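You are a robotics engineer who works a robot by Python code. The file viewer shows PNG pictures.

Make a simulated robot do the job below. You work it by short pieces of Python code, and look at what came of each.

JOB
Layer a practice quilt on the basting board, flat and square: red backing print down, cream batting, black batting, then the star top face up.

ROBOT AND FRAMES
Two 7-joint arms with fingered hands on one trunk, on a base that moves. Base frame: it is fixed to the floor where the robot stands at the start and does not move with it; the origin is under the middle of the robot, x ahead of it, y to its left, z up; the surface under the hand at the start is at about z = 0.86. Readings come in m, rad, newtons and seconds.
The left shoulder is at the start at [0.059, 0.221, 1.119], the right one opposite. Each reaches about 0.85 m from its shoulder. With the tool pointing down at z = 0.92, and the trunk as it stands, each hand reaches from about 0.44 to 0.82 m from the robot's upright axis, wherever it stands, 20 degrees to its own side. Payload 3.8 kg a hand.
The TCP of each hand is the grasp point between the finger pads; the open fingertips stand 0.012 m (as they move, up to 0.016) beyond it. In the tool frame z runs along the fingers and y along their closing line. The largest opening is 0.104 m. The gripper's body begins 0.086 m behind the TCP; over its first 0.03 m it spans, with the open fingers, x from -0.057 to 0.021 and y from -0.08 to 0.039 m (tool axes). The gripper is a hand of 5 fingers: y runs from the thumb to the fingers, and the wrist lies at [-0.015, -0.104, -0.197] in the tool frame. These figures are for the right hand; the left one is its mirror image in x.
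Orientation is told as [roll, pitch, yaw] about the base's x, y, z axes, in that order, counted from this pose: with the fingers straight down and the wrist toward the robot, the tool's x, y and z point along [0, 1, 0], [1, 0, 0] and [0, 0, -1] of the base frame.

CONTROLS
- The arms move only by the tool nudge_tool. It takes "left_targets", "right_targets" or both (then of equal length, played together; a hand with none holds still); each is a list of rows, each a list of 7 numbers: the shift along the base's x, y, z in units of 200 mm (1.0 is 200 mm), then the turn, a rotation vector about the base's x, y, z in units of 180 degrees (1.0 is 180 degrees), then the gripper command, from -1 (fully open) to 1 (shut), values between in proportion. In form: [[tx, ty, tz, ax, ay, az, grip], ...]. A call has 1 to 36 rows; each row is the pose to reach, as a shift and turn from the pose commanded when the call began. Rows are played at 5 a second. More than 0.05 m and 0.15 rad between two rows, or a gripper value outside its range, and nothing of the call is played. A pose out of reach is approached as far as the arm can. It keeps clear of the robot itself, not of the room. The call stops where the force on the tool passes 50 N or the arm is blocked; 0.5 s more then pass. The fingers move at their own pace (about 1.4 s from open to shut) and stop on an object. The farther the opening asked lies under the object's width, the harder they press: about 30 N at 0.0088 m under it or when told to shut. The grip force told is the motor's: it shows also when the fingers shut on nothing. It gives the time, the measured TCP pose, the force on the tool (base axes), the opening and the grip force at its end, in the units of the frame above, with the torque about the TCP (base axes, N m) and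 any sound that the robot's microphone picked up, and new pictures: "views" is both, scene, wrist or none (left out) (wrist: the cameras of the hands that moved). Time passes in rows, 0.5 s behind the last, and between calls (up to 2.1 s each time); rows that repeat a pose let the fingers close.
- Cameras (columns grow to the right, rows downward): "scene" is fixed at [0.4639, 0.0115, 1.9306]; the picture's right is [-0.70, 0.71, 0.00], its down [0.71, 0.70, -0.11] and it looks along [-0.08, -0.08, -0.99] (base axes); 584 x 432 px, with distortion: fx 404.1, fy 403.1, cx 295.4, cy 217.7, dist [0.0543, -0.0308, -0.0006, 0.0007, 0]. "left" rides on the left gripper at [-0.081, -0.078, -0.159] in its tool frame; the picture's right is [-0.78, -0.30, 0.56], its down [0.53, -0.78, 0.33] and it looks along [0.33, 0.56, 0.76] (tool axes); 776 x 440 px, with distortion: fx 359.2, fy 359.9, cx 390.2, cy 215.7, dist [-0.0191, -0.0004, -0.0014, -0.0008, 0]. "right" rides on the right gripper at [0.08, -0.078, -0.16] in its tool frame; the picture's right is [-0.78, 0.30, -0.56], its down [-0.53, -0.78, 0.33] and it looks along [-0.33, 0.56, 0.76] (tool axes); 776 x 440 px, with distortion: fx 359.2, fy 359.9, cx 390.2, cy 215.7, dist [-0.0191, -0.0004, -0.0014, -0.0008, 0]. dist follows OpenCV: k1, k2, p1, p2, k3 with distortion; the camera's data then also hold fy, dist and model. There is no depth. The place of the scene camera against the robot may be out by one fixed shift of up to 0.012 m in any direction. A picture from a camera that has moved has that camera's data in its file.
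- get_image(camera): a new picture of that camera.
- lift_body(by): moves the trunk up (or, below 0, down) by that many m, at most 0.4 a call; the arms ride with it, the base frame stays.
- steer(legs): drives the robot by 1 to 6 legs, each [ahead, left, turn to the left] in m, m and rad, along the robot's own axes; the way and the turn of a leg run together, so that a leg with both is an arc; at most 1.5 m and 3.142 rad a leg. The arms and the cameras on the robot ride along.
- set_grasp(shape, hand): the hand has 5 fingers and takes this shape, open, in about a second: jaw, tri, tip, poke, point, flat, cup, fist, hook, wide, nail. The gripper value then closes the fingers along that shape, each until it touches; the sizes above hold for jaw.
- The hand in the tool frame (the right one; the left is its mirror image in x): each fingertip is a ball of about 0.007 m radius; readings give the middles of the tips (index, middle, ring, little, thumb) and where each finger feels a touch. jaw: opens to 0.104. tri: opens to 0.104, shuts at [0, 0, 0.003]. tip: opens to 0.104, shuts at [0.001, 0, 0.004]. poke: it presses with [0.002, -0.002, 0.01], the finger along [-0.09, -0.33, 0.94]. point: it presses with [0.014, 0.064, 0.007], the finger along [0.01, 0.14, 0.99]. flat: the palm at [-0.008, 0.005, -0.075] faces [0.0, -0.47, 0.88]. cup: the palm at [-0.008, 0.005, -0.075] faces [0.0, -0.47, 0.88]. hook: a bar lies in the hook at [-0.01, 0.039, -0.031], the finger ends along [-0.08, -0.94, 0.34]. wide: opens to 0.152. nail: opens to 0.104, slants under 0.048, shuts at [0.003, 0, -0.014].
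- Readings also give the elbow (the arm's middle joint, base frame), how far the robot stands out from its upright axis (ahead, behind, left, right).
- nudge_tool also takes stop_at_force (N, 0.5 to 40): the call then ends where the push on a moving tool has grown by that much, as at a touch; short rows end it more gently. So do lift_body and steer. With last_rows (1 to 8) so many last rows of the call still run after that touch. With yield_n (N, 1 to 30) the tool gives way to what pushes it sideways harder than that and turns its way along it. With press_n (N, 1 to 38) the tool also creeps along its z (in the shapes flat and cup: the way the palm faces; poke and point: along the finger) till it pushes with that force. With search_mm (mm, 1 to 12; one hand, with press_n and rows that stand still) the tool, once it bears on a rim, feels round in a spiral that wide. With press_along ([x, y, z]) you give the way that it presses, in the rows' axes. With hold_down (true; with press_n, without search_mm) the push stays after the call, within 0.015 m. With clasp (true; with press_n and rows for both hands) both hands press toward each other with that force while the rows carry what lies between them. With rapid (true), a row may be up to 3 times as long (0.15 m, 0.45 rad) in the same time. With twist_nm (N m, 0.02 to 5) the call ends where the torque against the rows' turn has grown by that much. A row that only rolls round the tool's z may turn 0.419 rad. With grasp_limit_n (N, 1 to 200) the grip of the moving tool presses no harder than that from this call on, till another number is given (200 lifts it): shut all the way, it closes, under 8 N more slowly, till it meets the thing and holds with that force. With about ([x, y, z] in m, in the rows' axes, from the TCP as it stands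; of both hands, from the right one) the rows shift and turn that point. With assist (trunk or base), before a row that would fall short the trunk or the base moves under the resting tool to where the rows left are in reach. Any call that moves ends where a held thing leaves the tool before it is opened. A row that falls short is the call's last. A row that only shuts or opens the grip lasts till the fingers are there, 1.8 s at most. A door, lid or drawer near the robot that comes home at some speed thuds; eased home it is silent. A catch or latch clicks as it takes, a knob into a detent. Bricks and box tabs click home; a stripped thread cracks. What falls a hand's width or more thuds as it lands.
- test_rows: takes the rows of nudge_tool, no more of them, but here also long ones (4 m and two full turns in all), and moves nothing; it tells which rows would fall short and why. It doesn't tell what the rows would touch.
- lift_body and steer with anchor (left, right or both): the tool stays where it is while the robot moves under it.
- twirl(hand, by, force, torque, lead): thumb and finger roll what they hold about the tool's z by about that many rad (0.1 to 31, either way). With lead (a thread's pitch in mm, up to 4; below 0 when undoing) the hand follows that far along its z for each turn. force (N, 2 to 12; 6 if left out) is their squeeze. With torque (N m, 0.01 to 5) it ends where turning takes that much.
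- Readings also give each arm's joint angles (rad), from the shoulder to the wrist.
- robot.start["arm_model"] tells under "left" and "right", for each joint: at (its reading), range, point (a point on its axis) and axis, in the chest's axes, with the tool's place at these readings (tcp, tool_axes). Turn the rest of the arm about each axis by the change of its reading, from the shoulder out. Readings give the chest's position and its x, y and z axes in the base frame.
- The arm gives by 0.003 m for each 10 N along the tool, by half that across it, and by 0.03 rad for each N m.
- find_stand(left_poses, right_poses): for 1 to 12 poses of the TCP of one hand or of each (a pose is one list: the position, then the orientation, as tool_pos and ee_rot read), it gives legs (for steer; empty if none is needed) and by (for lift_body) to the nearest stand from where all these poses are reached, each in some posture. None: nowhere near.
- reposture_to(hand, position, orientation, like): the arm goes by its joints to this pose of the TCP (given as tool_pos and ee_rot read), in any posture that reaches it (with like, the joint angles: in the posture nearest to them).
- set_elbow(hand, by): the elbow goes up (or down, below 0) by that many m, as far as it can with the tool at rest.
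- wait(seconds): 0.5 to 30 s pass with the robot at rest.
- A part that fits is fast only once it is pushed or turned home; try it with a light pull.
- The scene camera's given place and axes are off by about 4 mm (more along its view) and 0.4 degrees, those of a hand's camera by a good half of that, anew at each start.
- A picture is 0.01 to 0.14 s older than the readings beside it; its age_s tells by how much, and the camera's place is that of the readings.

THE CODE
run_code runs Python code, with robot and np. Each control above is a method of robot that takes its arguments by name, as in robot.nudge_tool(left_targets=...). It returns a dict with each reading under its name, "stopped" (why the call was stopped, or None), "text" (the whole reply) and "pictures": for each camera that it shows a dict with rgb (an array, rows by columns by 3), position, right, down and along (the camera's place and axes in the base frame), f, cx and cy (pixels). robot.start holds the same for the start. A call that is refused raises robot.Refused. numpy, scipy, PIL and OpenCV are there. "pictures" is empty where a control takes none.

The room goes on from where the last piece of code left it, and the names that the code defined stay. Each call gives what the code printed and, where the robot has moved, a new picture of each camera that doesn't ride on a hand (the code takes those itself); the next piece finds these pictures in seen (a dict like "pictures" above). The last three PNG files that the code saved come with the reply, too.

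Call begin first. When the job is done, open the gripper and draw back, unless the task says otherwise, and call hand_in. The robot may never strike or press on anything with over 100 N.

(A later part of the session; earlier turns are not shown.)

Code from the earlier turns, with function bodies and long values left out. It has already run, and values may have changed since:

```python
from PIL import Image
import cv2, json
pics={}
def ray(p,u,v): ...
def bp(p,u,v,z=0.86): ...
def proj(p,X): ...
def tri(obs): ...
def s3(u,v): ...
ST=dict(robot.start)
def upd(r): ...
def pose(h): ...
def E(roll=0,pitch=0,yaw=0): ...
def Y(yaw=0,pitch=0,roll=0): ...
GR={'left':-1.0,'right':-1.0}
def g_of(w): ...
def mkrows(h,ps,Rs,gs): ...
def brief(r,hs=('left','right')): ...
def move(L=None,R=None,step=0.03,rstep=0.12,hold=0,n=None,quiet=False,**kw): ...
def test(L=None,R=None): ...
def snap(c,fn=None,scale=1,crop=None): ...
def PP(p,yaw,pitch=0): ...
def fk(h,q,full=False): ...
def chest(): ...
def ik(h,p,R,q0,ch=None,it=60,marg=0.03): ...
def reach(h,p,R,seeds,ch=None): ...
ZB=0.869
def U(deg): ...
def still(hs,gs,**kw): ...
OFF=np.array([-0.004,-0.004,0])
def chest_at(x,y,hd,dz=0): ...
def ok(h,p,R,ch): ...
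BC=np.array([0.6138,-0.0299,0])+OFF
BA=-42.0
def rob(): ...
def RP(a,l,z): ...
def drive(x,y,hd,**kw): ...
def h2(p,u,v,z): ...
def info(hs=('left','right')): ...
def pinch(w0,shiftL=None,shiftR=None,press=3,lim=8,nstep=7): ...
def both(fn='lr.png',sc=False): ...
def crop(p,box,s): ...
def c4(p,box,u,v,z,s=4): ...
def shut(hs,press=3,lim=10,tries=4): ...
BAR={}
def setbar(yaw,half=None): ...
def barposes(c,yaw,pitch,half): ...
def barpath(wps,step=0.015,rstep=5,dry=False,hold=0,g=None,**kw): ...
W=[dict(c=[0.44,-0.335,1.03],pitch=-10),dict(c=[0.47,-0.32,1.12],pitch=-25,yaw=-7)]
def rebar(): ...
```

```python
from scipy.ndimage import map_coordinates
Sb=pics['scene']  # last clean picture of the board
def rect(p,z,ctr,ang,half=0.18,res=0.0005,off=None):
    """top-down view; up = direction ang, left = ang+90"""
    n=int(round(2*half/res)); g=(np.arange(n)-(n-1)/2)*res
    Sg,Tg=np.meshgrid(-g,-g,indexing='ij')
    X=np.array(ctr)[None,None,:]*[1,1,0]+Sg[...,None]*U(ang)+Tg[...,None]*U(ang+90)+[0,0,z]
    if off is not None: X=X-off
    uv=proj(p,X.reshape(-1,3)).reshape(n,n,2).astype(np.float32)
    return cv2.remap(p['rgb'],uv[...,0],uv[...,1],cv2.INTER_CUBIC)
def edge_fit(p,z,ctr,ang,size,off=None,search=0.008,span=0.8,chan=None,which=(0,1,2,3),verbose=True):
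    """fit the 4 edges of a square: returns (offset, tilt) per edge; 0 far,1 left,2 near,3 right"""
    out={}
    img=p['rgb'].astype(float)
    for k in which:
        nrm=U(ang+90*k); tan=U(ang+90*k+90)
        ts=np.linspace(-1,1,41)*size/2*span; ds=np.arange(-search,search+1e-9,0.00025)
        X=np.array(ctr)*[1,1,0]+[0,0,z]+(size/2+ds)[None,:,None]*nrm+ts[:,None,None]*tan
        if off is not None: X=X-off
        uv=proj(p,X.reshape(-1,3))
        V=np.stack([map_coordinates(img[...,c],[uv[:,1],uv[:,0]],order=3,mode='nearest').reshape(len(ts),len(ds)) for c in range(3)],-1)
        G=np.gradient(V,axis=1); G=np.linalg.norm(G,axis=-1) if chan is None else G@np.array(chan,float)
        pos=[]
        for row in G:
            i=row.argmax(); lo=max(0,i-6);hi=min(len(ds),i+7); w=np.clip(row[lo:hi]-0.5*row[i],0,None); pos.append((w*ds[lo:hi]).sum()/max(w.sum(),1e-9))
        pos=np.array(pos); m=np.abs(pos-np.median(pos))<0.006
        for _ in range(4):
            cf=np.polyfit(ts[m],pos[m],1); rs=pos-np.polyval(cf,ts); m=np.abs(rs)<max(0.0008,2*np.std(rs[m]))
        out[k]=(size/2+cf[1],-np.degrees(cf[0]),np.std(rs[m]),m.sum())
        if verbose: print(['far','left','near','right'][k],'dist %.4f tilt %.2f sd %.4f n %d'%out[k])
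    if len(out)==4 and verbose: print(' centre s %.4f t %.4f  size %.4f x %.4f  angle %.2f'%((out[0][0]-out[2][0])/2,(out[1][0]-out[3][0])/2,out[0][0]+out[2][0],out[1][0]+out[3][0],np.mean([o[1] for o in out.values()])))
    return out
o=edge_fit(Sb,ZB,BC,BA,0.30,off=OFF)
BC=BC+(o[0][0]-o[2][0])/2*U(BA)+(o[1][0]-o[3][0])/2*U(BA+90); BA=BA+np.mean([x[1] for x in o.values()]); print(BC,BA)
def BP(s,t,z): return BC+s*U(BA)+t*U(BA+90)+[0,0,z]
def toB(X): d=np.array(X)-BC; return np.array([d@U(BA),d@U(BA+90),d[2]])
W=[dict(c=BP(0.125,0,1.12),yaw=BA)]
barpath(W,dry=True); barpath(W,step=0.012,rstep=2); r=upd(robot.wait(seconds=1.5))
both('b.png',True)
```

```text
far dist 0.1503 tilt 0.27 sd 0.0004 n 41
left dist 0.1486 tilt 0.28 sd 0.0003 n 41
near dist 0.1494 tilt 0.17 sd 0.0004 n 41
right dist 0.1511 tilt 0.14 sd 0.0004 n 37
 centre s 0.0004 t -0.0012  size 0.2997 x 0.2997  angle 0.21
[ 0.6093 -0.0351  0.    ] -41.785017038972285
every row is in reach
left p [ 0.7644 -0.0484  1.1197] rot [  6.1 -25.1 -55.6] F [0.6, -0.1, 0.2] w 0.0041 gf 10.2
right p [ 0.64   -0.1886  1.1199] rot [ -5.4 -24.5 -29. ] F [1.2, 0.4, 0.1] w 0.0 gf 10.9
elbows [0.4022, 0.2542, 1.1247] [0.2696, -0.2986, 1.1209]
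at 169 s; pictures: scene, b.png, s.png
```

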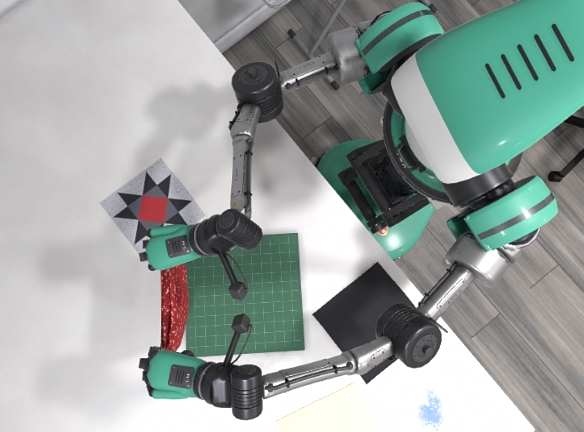

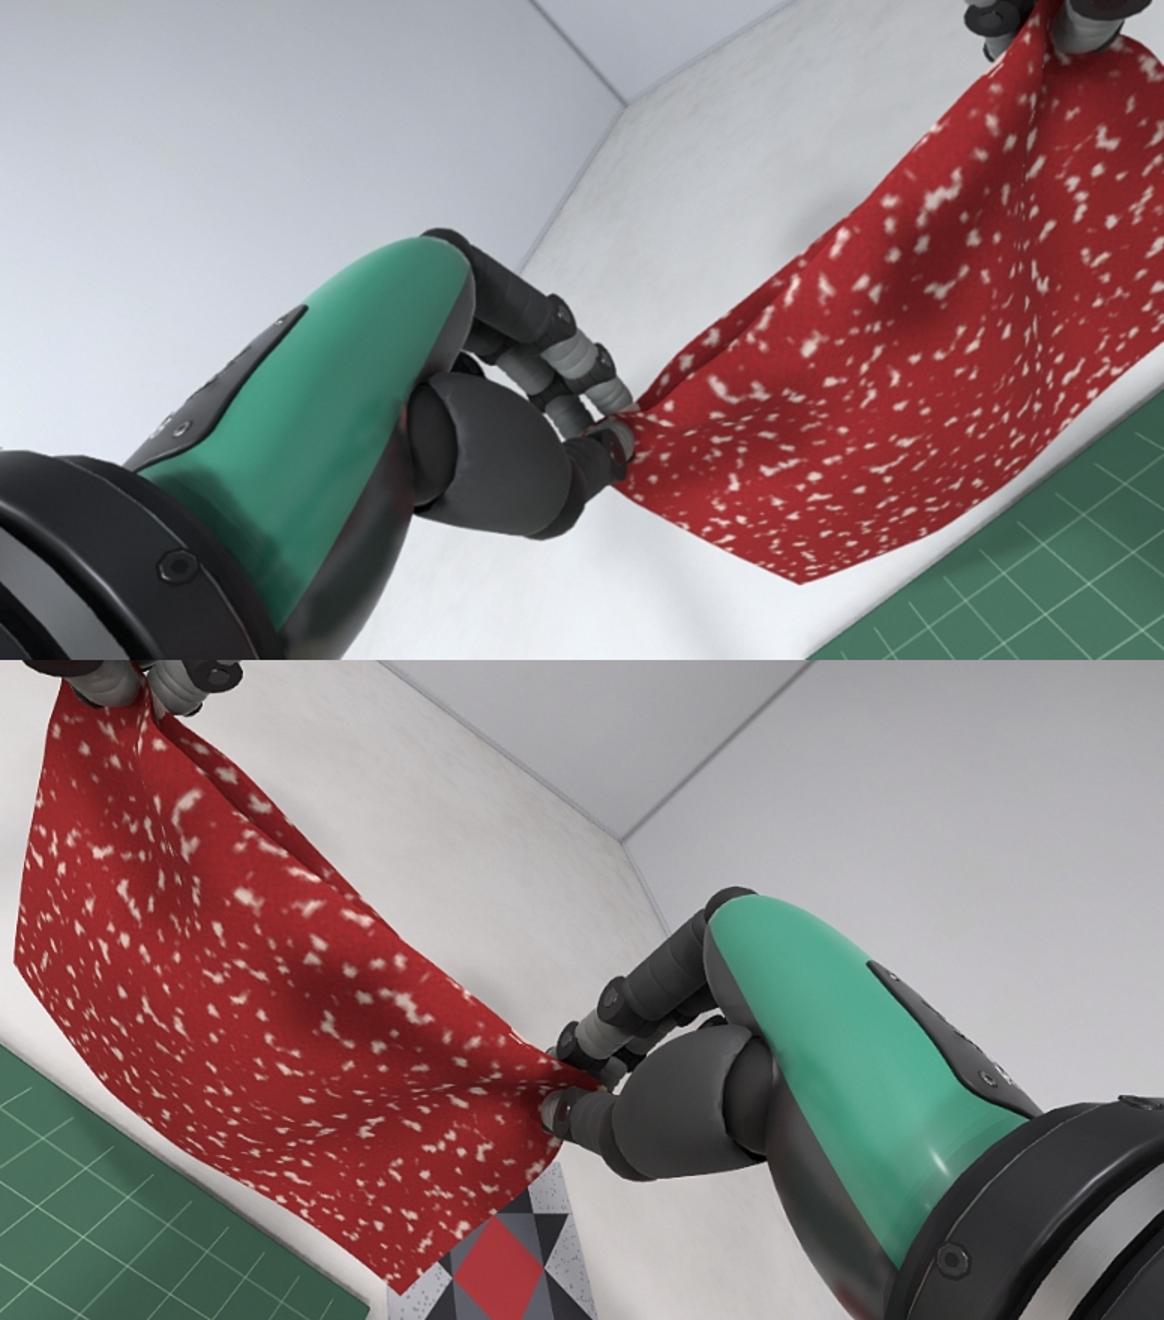

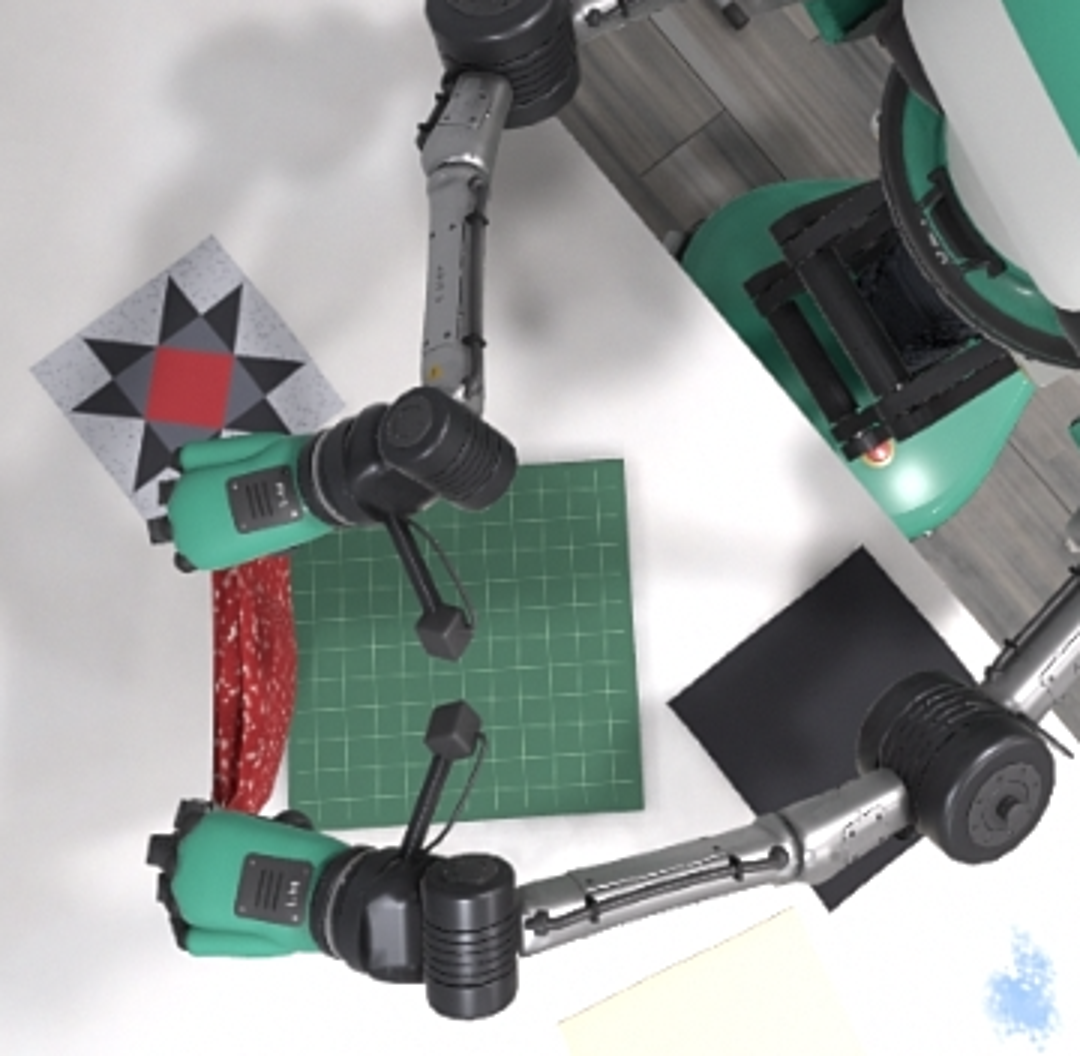

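```python
def q15(cam,u,v):
    if cam=='right': v-=660
    return (pics[cam],(u+.5)/1.5-.5,(v+.5)/1.5-.5)
X=tri([q15('left',801,584),q15('right',14,962)]); print(toB(X))
for z in (X[2]-0.01,X[2],X[2]+0.01): print(toB(bp(*q15('right',401,1295),z)))
print('board corners',toB(bp(*q15('right',369,1307),ZB)),toB(bp(*q15('left',810,657),ZB)))
```

```text
[0.1407 0.105  0.9494]
[ 0.1327 -0.134   0.9394]
[ 0.1272 -0.1302  0.9494]
[ 0.1217 -0.1265  0.9594]
board corners [ 0.1543 -0.1444  0.869 ] [0.1457 0.1452 0.869 ]
at 169 s; pictures: none, as the robot has not moved
```

```python
def arc(s0,z0,deg,ch): return s0-ch*np.sin(np.radians(deg)), z0+ch*np.cos(np.radians(deg))
T0=0.011
W=[dict(c=BP(0.128,T0,1.06))]
for dg,ch in [(3,0.172),(12,0.166),(25,0.158)]:
    s,z=arc(0.128,ZB,dg,ch); W.append(dict(c=BP(s,T0,z)))
barpath(W,step=0.008)
both('b.png',True)
```

```text
left p [0.7249 0.0012 1.0124] rot [  5.9 -24.6 -55.3] F [0.1, 0.1, 0.9] w 0.0041 gf 10.3
right p [ 0.6011 -0.1361  1.0123] rot [ -5.4 -24.5 -29. ] F [-0.3, -0.1, -0.1] w 0.0 gf 9.3
elbows [0.3785, 0.3497, 1.0556] [0.2582, -0.2998, 1.0603]
at 173 s; pictures: scene, b.png, s.png
```

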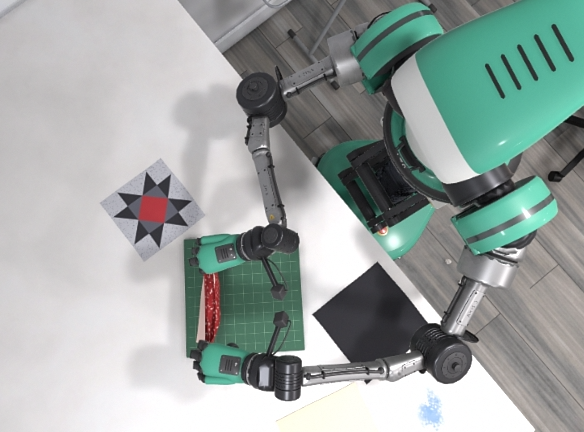

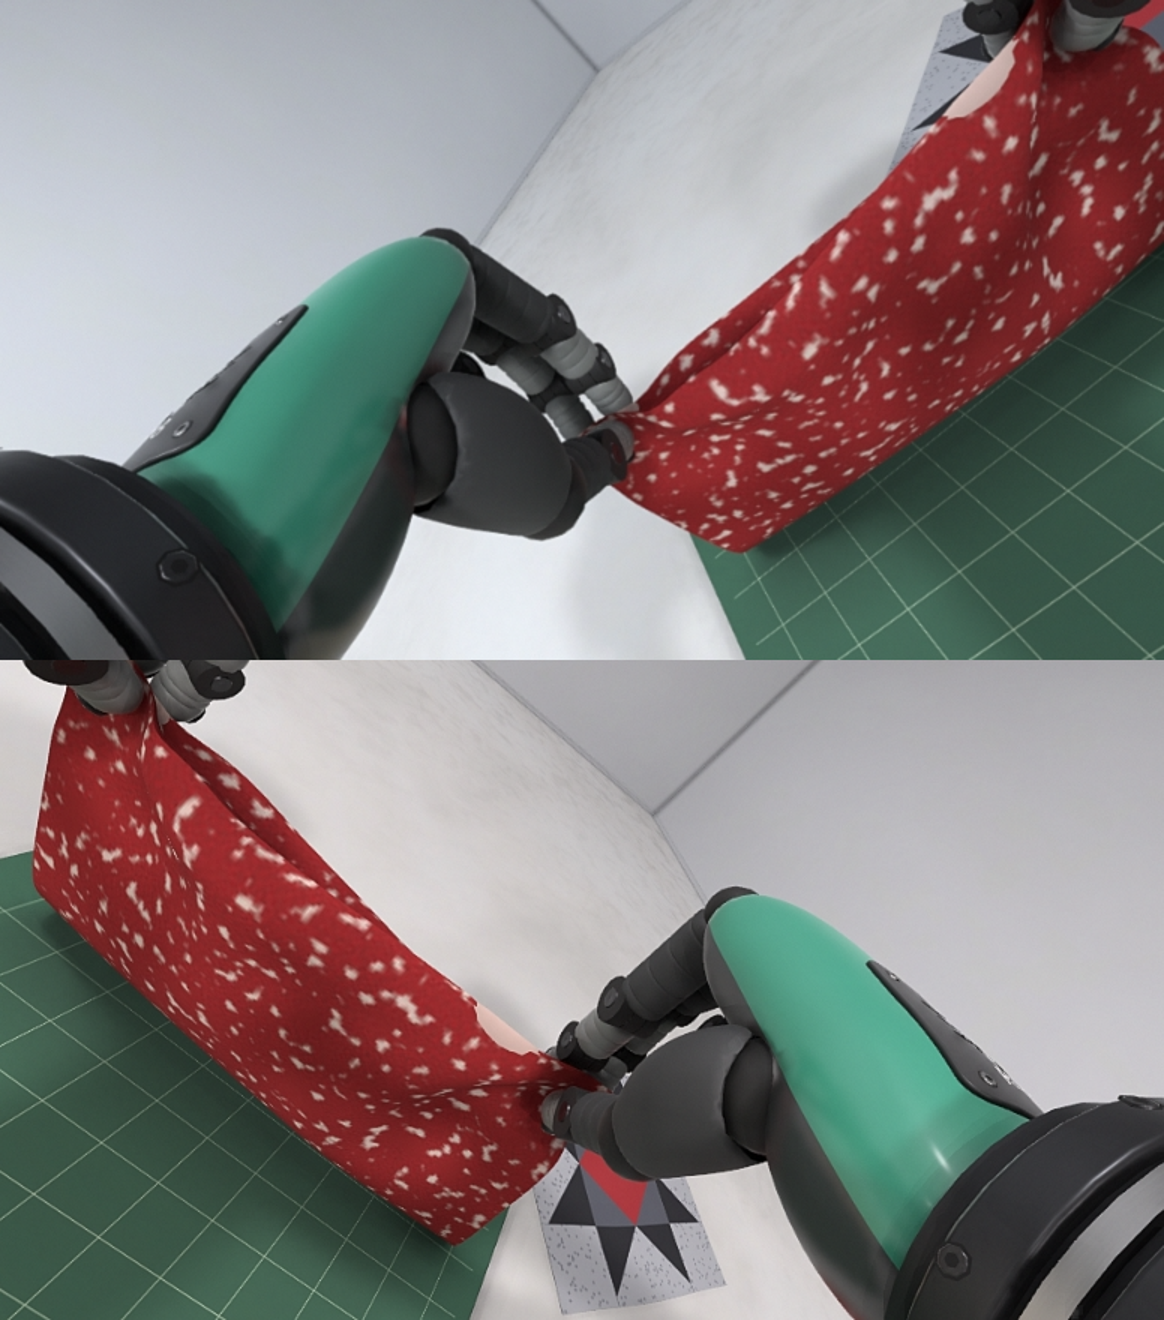

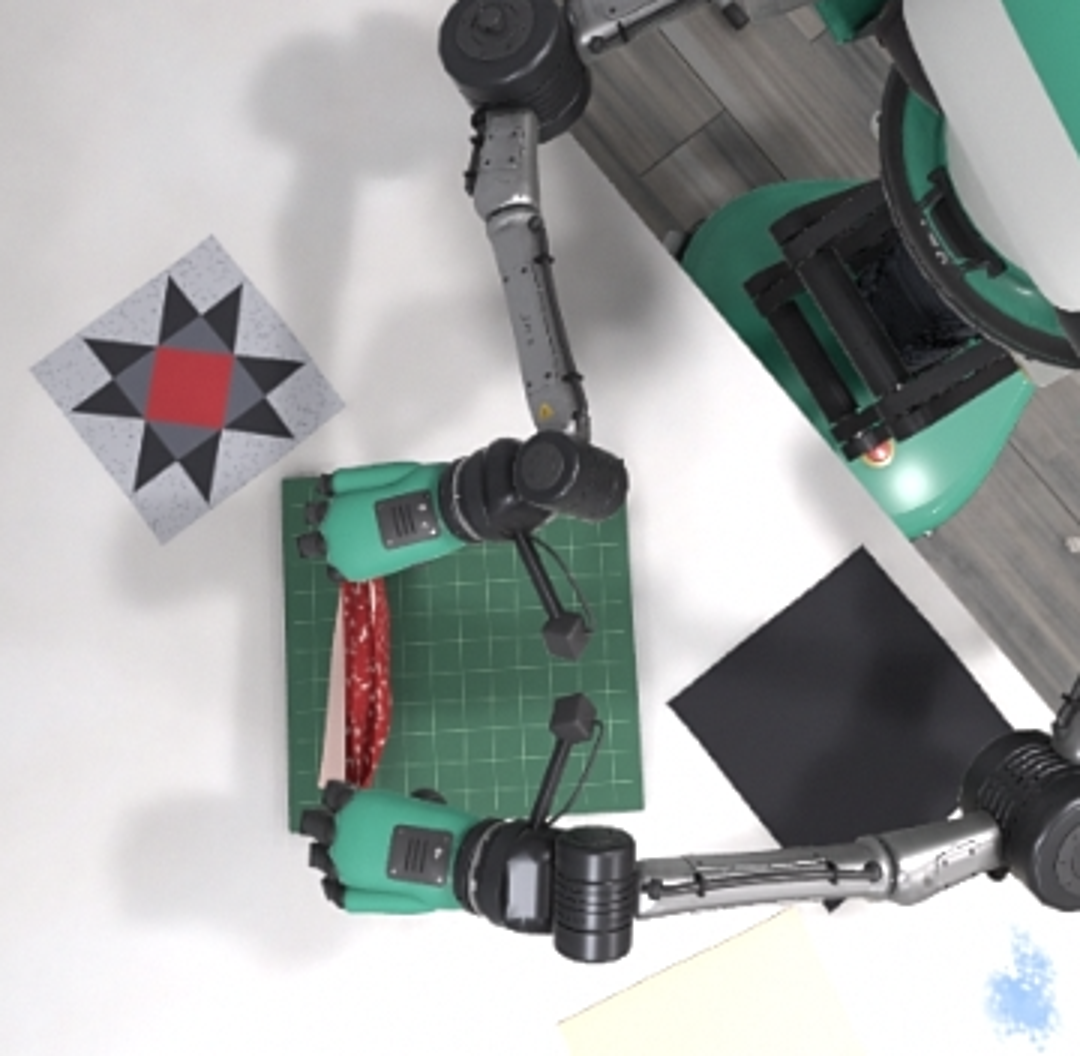

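```python
def showrect(fn='t.png',z=ZB+0.001,sizes=(0.24,),cam='scene',new=True):
    p=snap(cam) if new else pics[cam]
    im=rect(p,z,BC,BA,half=0.18,res=0.0004,off=OFF if cam=='scene' else None).copy()
    n=im.shape[0]
    for sz in sizes:
        k=int(round(sz/2/0.0004)); c=n//2
        for sx in(-1,1):
            for sy in(-1,1):
                x,y=c+sx*k,c+sy*k
                cv2.line(im,(x,y),(x-sx*25,y),(0,0,255),1);cv2.line(im,(x,y),(x,y-sy*25),(0,0,255),1)
    Image.fromarray(im).save(fn); return p
def px2B(u,v): return ((449.5-v)*0.0004,(449.5-u)*0.0004)
W=[]
for dg,ch in [(35,0.155),(45,0.154),(60,0.157)]:
    s,z=arc(0.128,ZB,dg,ch); W.append(dict(c=BP(s,T0,z)))
barpath(W,step=0.008)
both('b.png'); showrect()
```

```text
left p [0.6742 0.0489 0.9477] rot [  6.  -25.1 -56. ] F [0.1, 0.5, 0.3] w 0.0041 gf 10.1
right p [ 0.5481 -0.091   0.9473] rot [ -4.9 -24.5 -29.2] F [0.1, -0.3, 0.3] w 0.0 gf 9.9
elbows [0.3314, 0.4172, 1.0307] [0.2476, -0.2895, 1.0238]
at 177 s; pictures: scene, b.png, t.png
```

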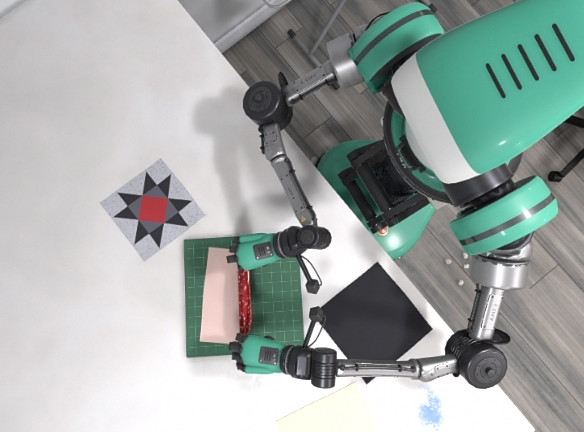

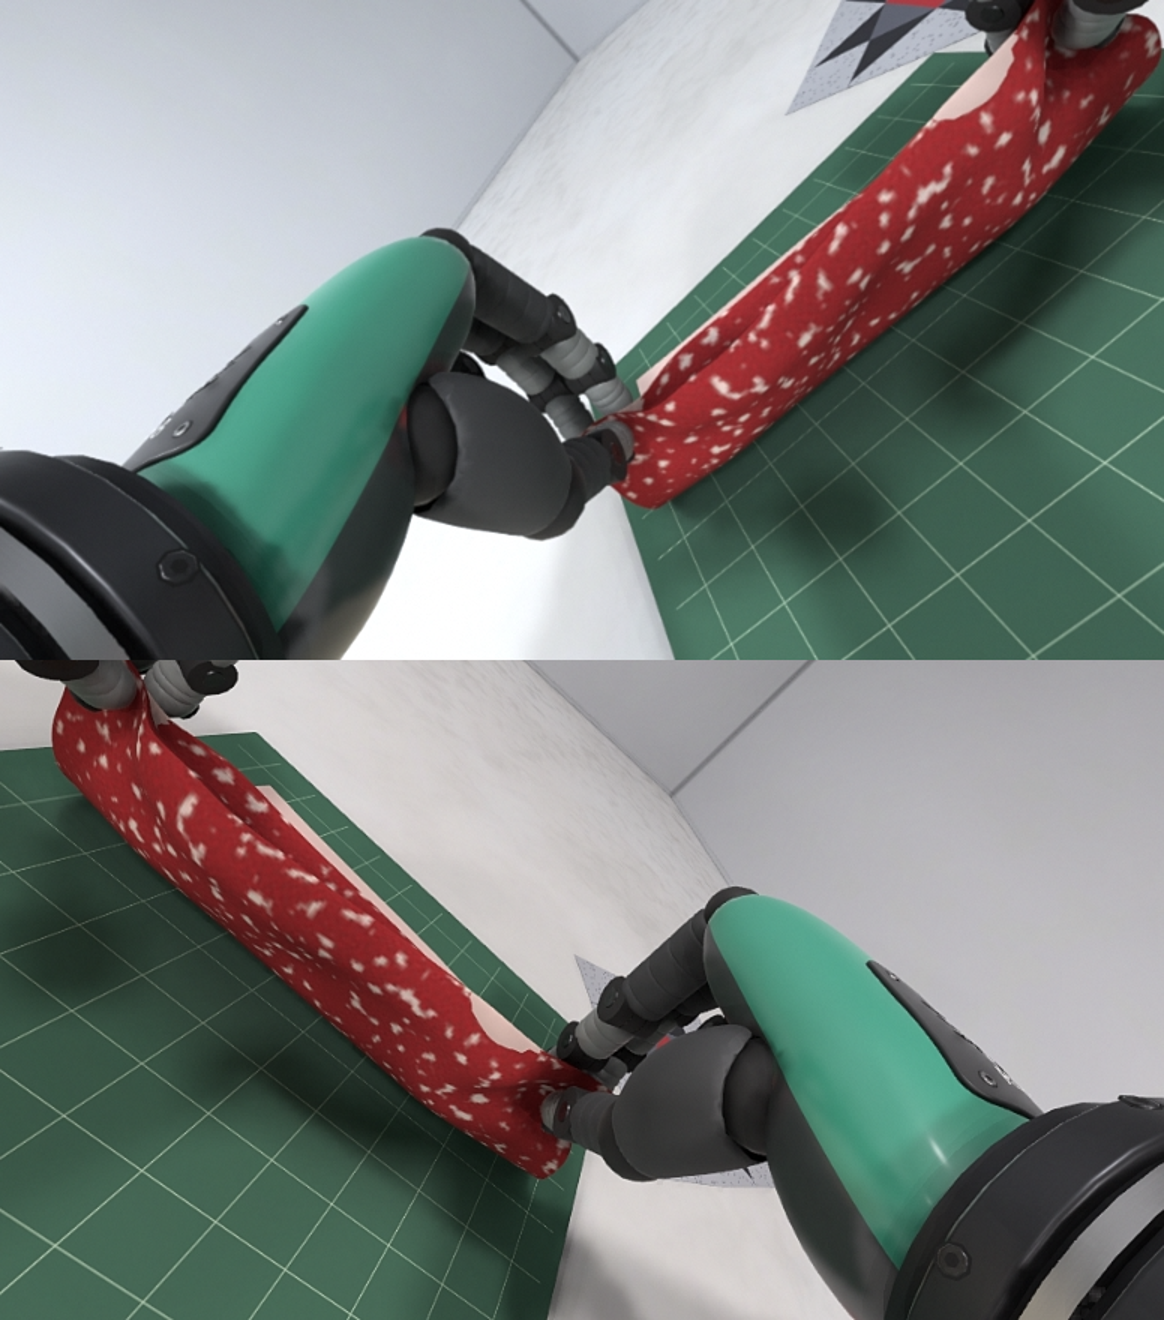

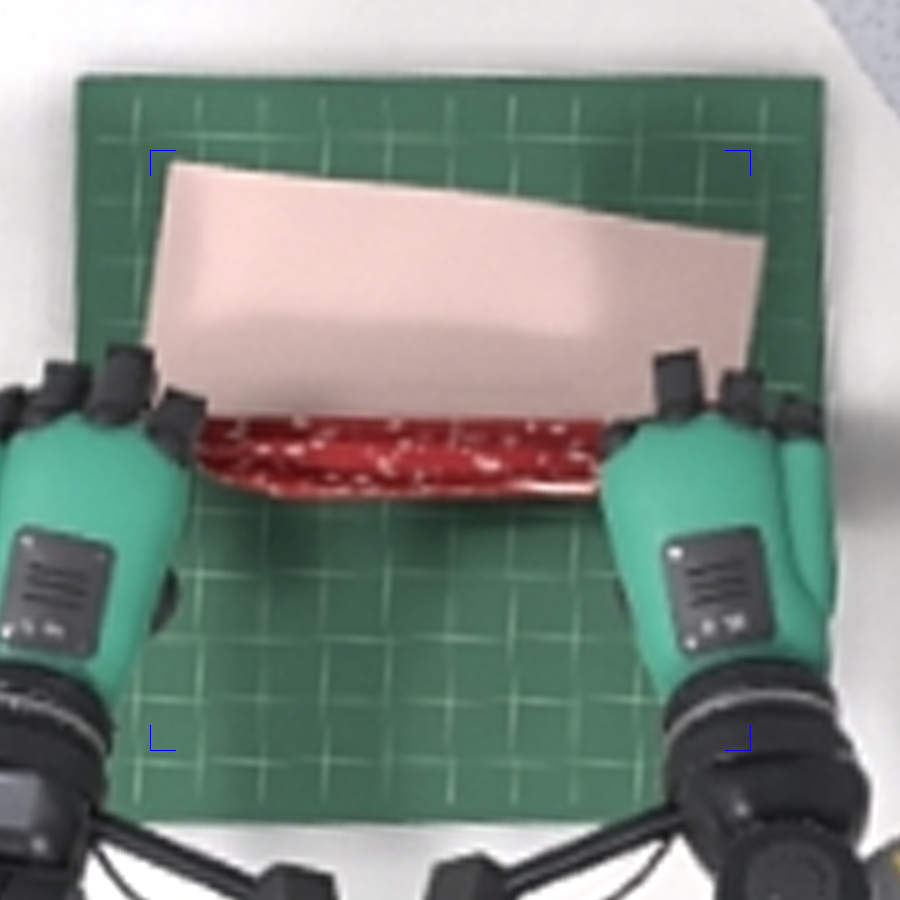

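```python
W=[]
for dg,ch in [(45,0.156),(25,0.162),(10,0.175)]:
    s,z=arc(0.128,ZB,dg,ch); W.append(dict(c=BP(s,T0,z)))
W.append(dict(c=BP(0.125,T0,1.085)))
barpath(W,step=0.012)
T0=0.0; S0=0.152
W=[dict(c=BP(S0,T0,1.085),yaw=BA+7.5)]
barpath(W,dry=True); barpath(W,step=0.006,rstep=1.5,hold=5)
W=[dict(c=BP(S0,T0,1.06))]
for dg,ch in [(3,0.170),(12,0.163),(25,0.156),(35,0.154),(45,0.153),(60,0.156)]:
    s,z=arc(S0,ZB,dg,ch); W.append(dict(c=BP(s,T0,z)))
barpath(W,step=0.008)
both('b.png'); showrect()
```

```text
left p [ 0.771  -0.0408  1.0846] rot [  5.7 -24.6 -55.3] F [-0.1, 0.0, 0.5] w 0.0041 gf 9.9
right p [ 0.6489 -0.1798  1.0847] rot [ -5.4 -24.4 -29. ] F [0.2, 0.6, -0.3] w 0.0 gf 9.9
elbows [0.4028, 0.2648, 1.1068] [0.2669, -0.2944, 1.1017]
every row is in reach
left p [ 0.775  -0.0595  1.0843] rot [  6.1 -24.5 -48.5] F [0.2, 0.0, 0.0] w 0.0041 gf 9.9
right p [ 0.6686 -0.214   1.0851] rot [ -5.3 -24.4 -21.3] F [0.5, 0.6, -0.8] w 0.0 gf 10.0
elbows [0.4051, 0.2531, 1.1183] [0.2563, -0.3196, 1.0971]
left p [0.675  0.0315 0.9478] rot [  5.4 -25.1 -47.8] F [-0.6, 0.0, 0.5] w 0.0041 gf 10.0
right p [ 0.5703 -0.1227  0.946 ] rot [ -5.5 -24.4 -21.8] F [0.7, -1.0, 0.2] w 0.0 gf 10.4
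elbows [0.3412, 0.406, 1.0335] [0.2323, -0.3279, 1.0221]
at 190 s; pictures: scene, b.png, t.png
```

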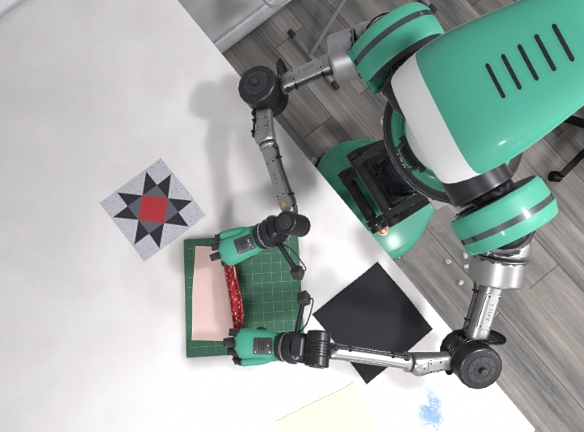

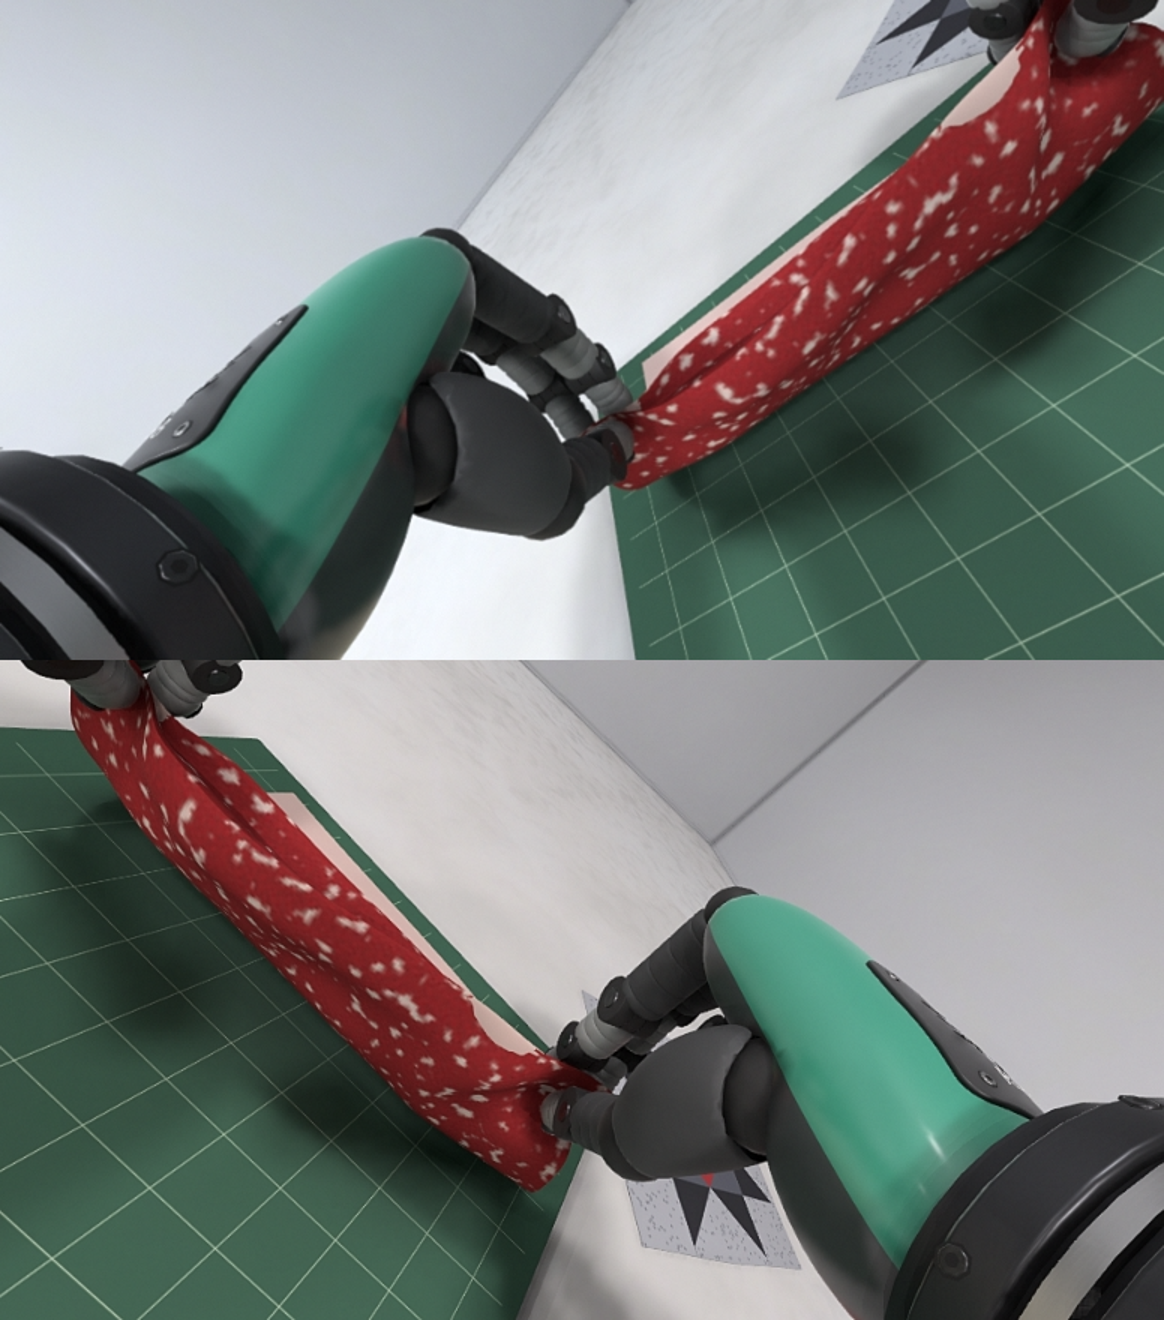

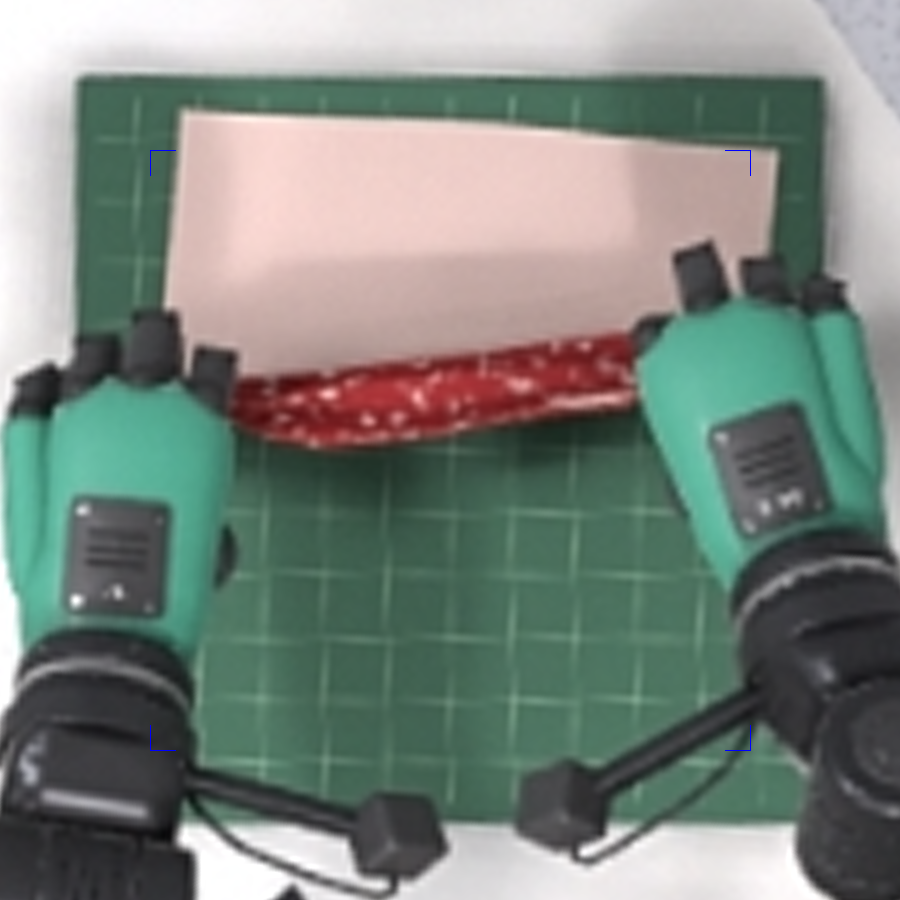

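```python
def lift_back(S0,T0,L=0.171):
    W=[]
    for dg,k in [(45,0.912),(25,0.947),(10,1.02)]:
        s,z=arc(S0,ZB,dg,L*k); W.append(dict(c=BP(s,T0,z)))
    W.append(dict(c=BP(S0,T0,ZB+L+0.045)))
    barpath(W,step=0.012)
lift_back(S0,T0)
T0=0.011; S0=0.151
W=[dict(c=BP(S0,T0,1.085),yaw=BA+11)]
barpath(W,step=0.006,rstep=1.5,hold=5)
W=[dict(c=BP(S0,T0,1.06))]
for dg,ch,dt in [(3,0.170,0),(12,0.163,-0.001),(25,0.156,-0.003),(35,0.154,-0.005),(45,0.153,-0.006),(60,0.156,-0.008)]:
    s,z=arc(S0,ZB,dg,ch); W.append(dict(c=BP(s,T0+dt,z)))
barpath(W,step=0.008)
both('b.png'); showrect()
```

```text
left p [ 0.7759 -0.0592  1.084 ] rot [  5.9 -24.4 -48. ] F [-0.4, 0.6, -0.2] w 0.0041 gf 9.9
right p [ 0.6702 -0.215   1.0861] rot [ -4.9 -24.6 -21.4] F [-0.2, 0.2, -0.6] w 0.0 gf 9.7
elbows [0.4075, 0.2538, 1.1122] [0.2555, -0.3189, 1.0976]
left p [ 0.7768 -0.0483  1.0866] rot [  6.  -24.9 -44.5] F [-0.3, 0.9, 0.0] w 0.0041 gf 9.8
right p [ 0.6796 -0.2072  1.0854] rot [ -5.6 -24.5 -18.2] F [0.3, 0.2, 0.4] w 0.0 gf 10.4
elbows [0.4032, 0.268, 1.1067] [0.2579, -0.3151, 1.1027]
left p [0.6712 0.0368 0.9472] rot [  5.9 -24.5 -44.7] F [0.2, 0.3, -0.6] w 0.0041 gf 10.0
right p [ 0.5775 -0.1244  0.9473] rot [ -5.3 -24.4 -17.9] F [-0.2, 0.2, -0.8] w 0.0 gf 9.8
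elbows [0.3367, 0.4119, 1.039] [0.227, -0.3331, 1.0219]
at 203 s; pictures: scene, b.png, t.png
```

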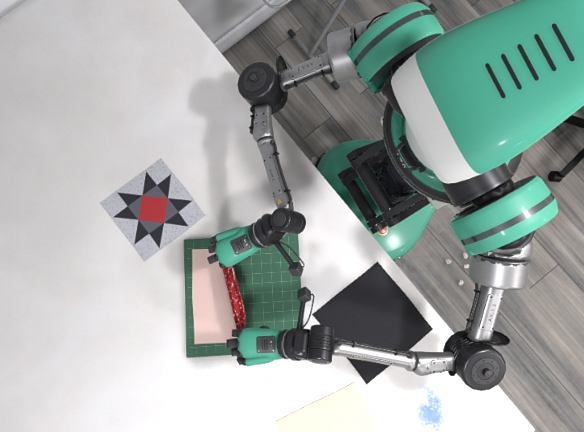

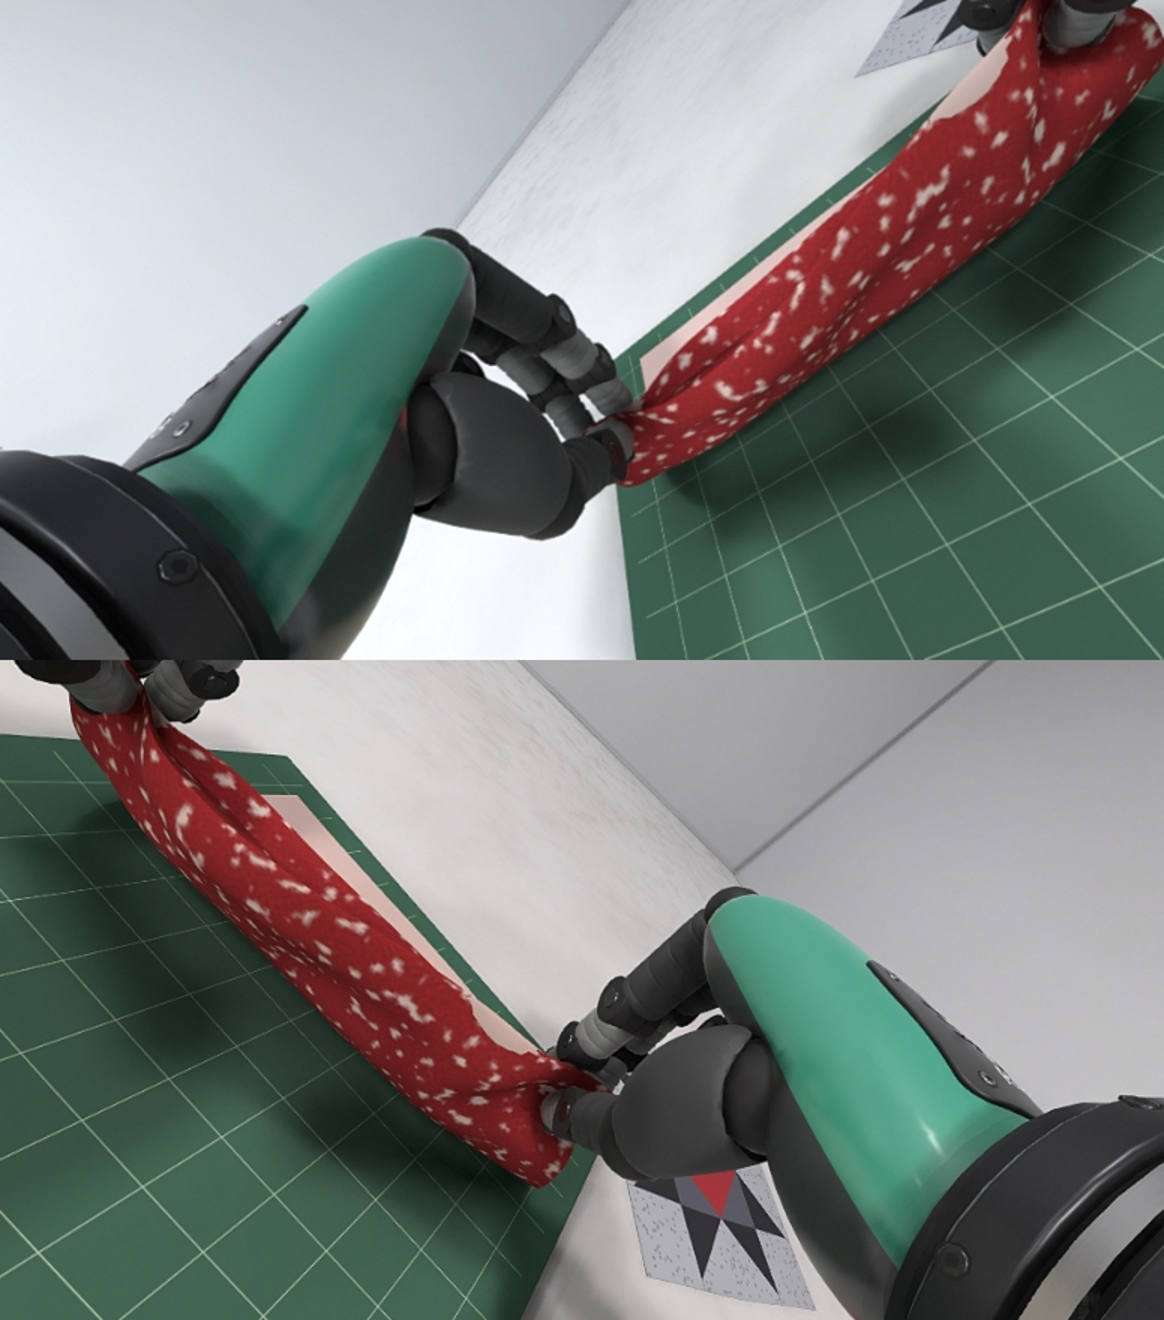

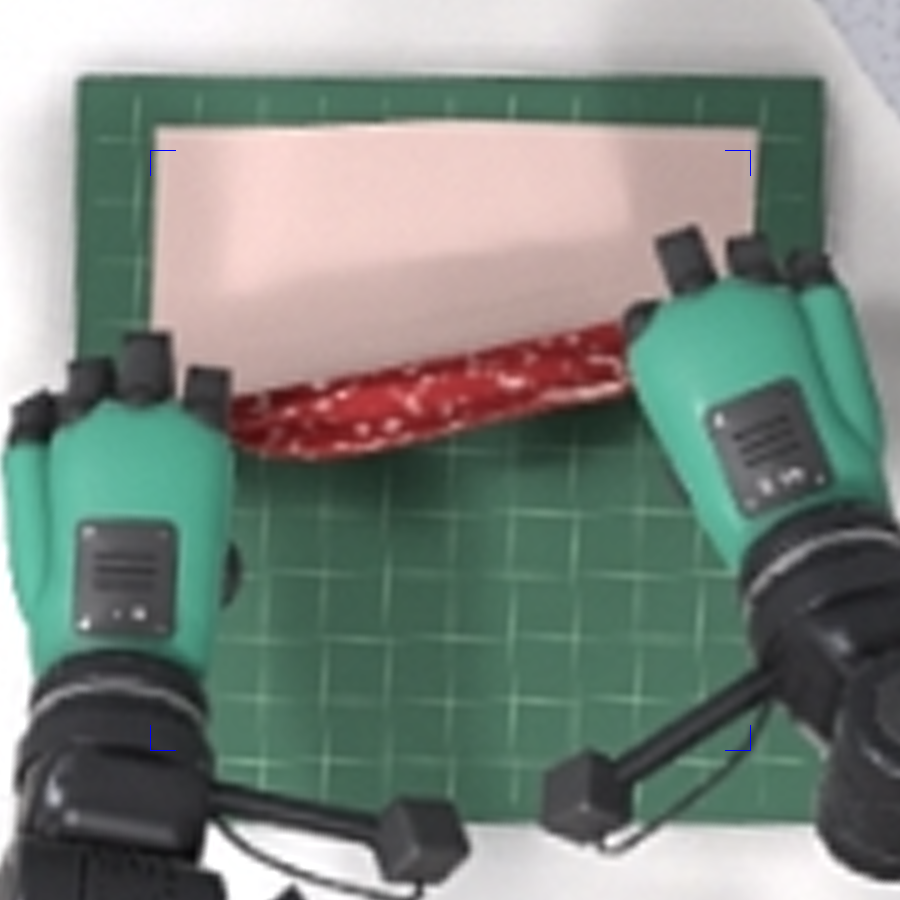

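```python
W=[dict(c=BP(-0.015,0.004,0.922),yaw=BA+8),dict(c=BP(-0.035,0.004,0.903),yaw=BA+6)]
barpath(W,step=0.006,rstep=1)
both('b.png'); p=showrect(); o=edge_fit(p,ZB+.001,BC,BA,0.24,off=OFF,search=0.014,which=(0,))
```

```text
left p [0.6399 0.0675 0.903 ] rot [  5.6 -24.8 -49.6] F [0.5, 0.3, -0.3] w 0.0041 gf 10.0
right p [ 0.5314 -0.0844  0.9023] rot [ -5.1 -24.3 -23.1] F [0.1, 0.2, -0.4] w 0.0 gf 10.1
elbows [0.3086, 0.4497, 1.0359] [0.2302, -0.3068, 0.9901]
far dist 0.1091 tilt -1.74 sd 0.0003 n 30
at 206 s; pictures: scene, b.png, t.png
```

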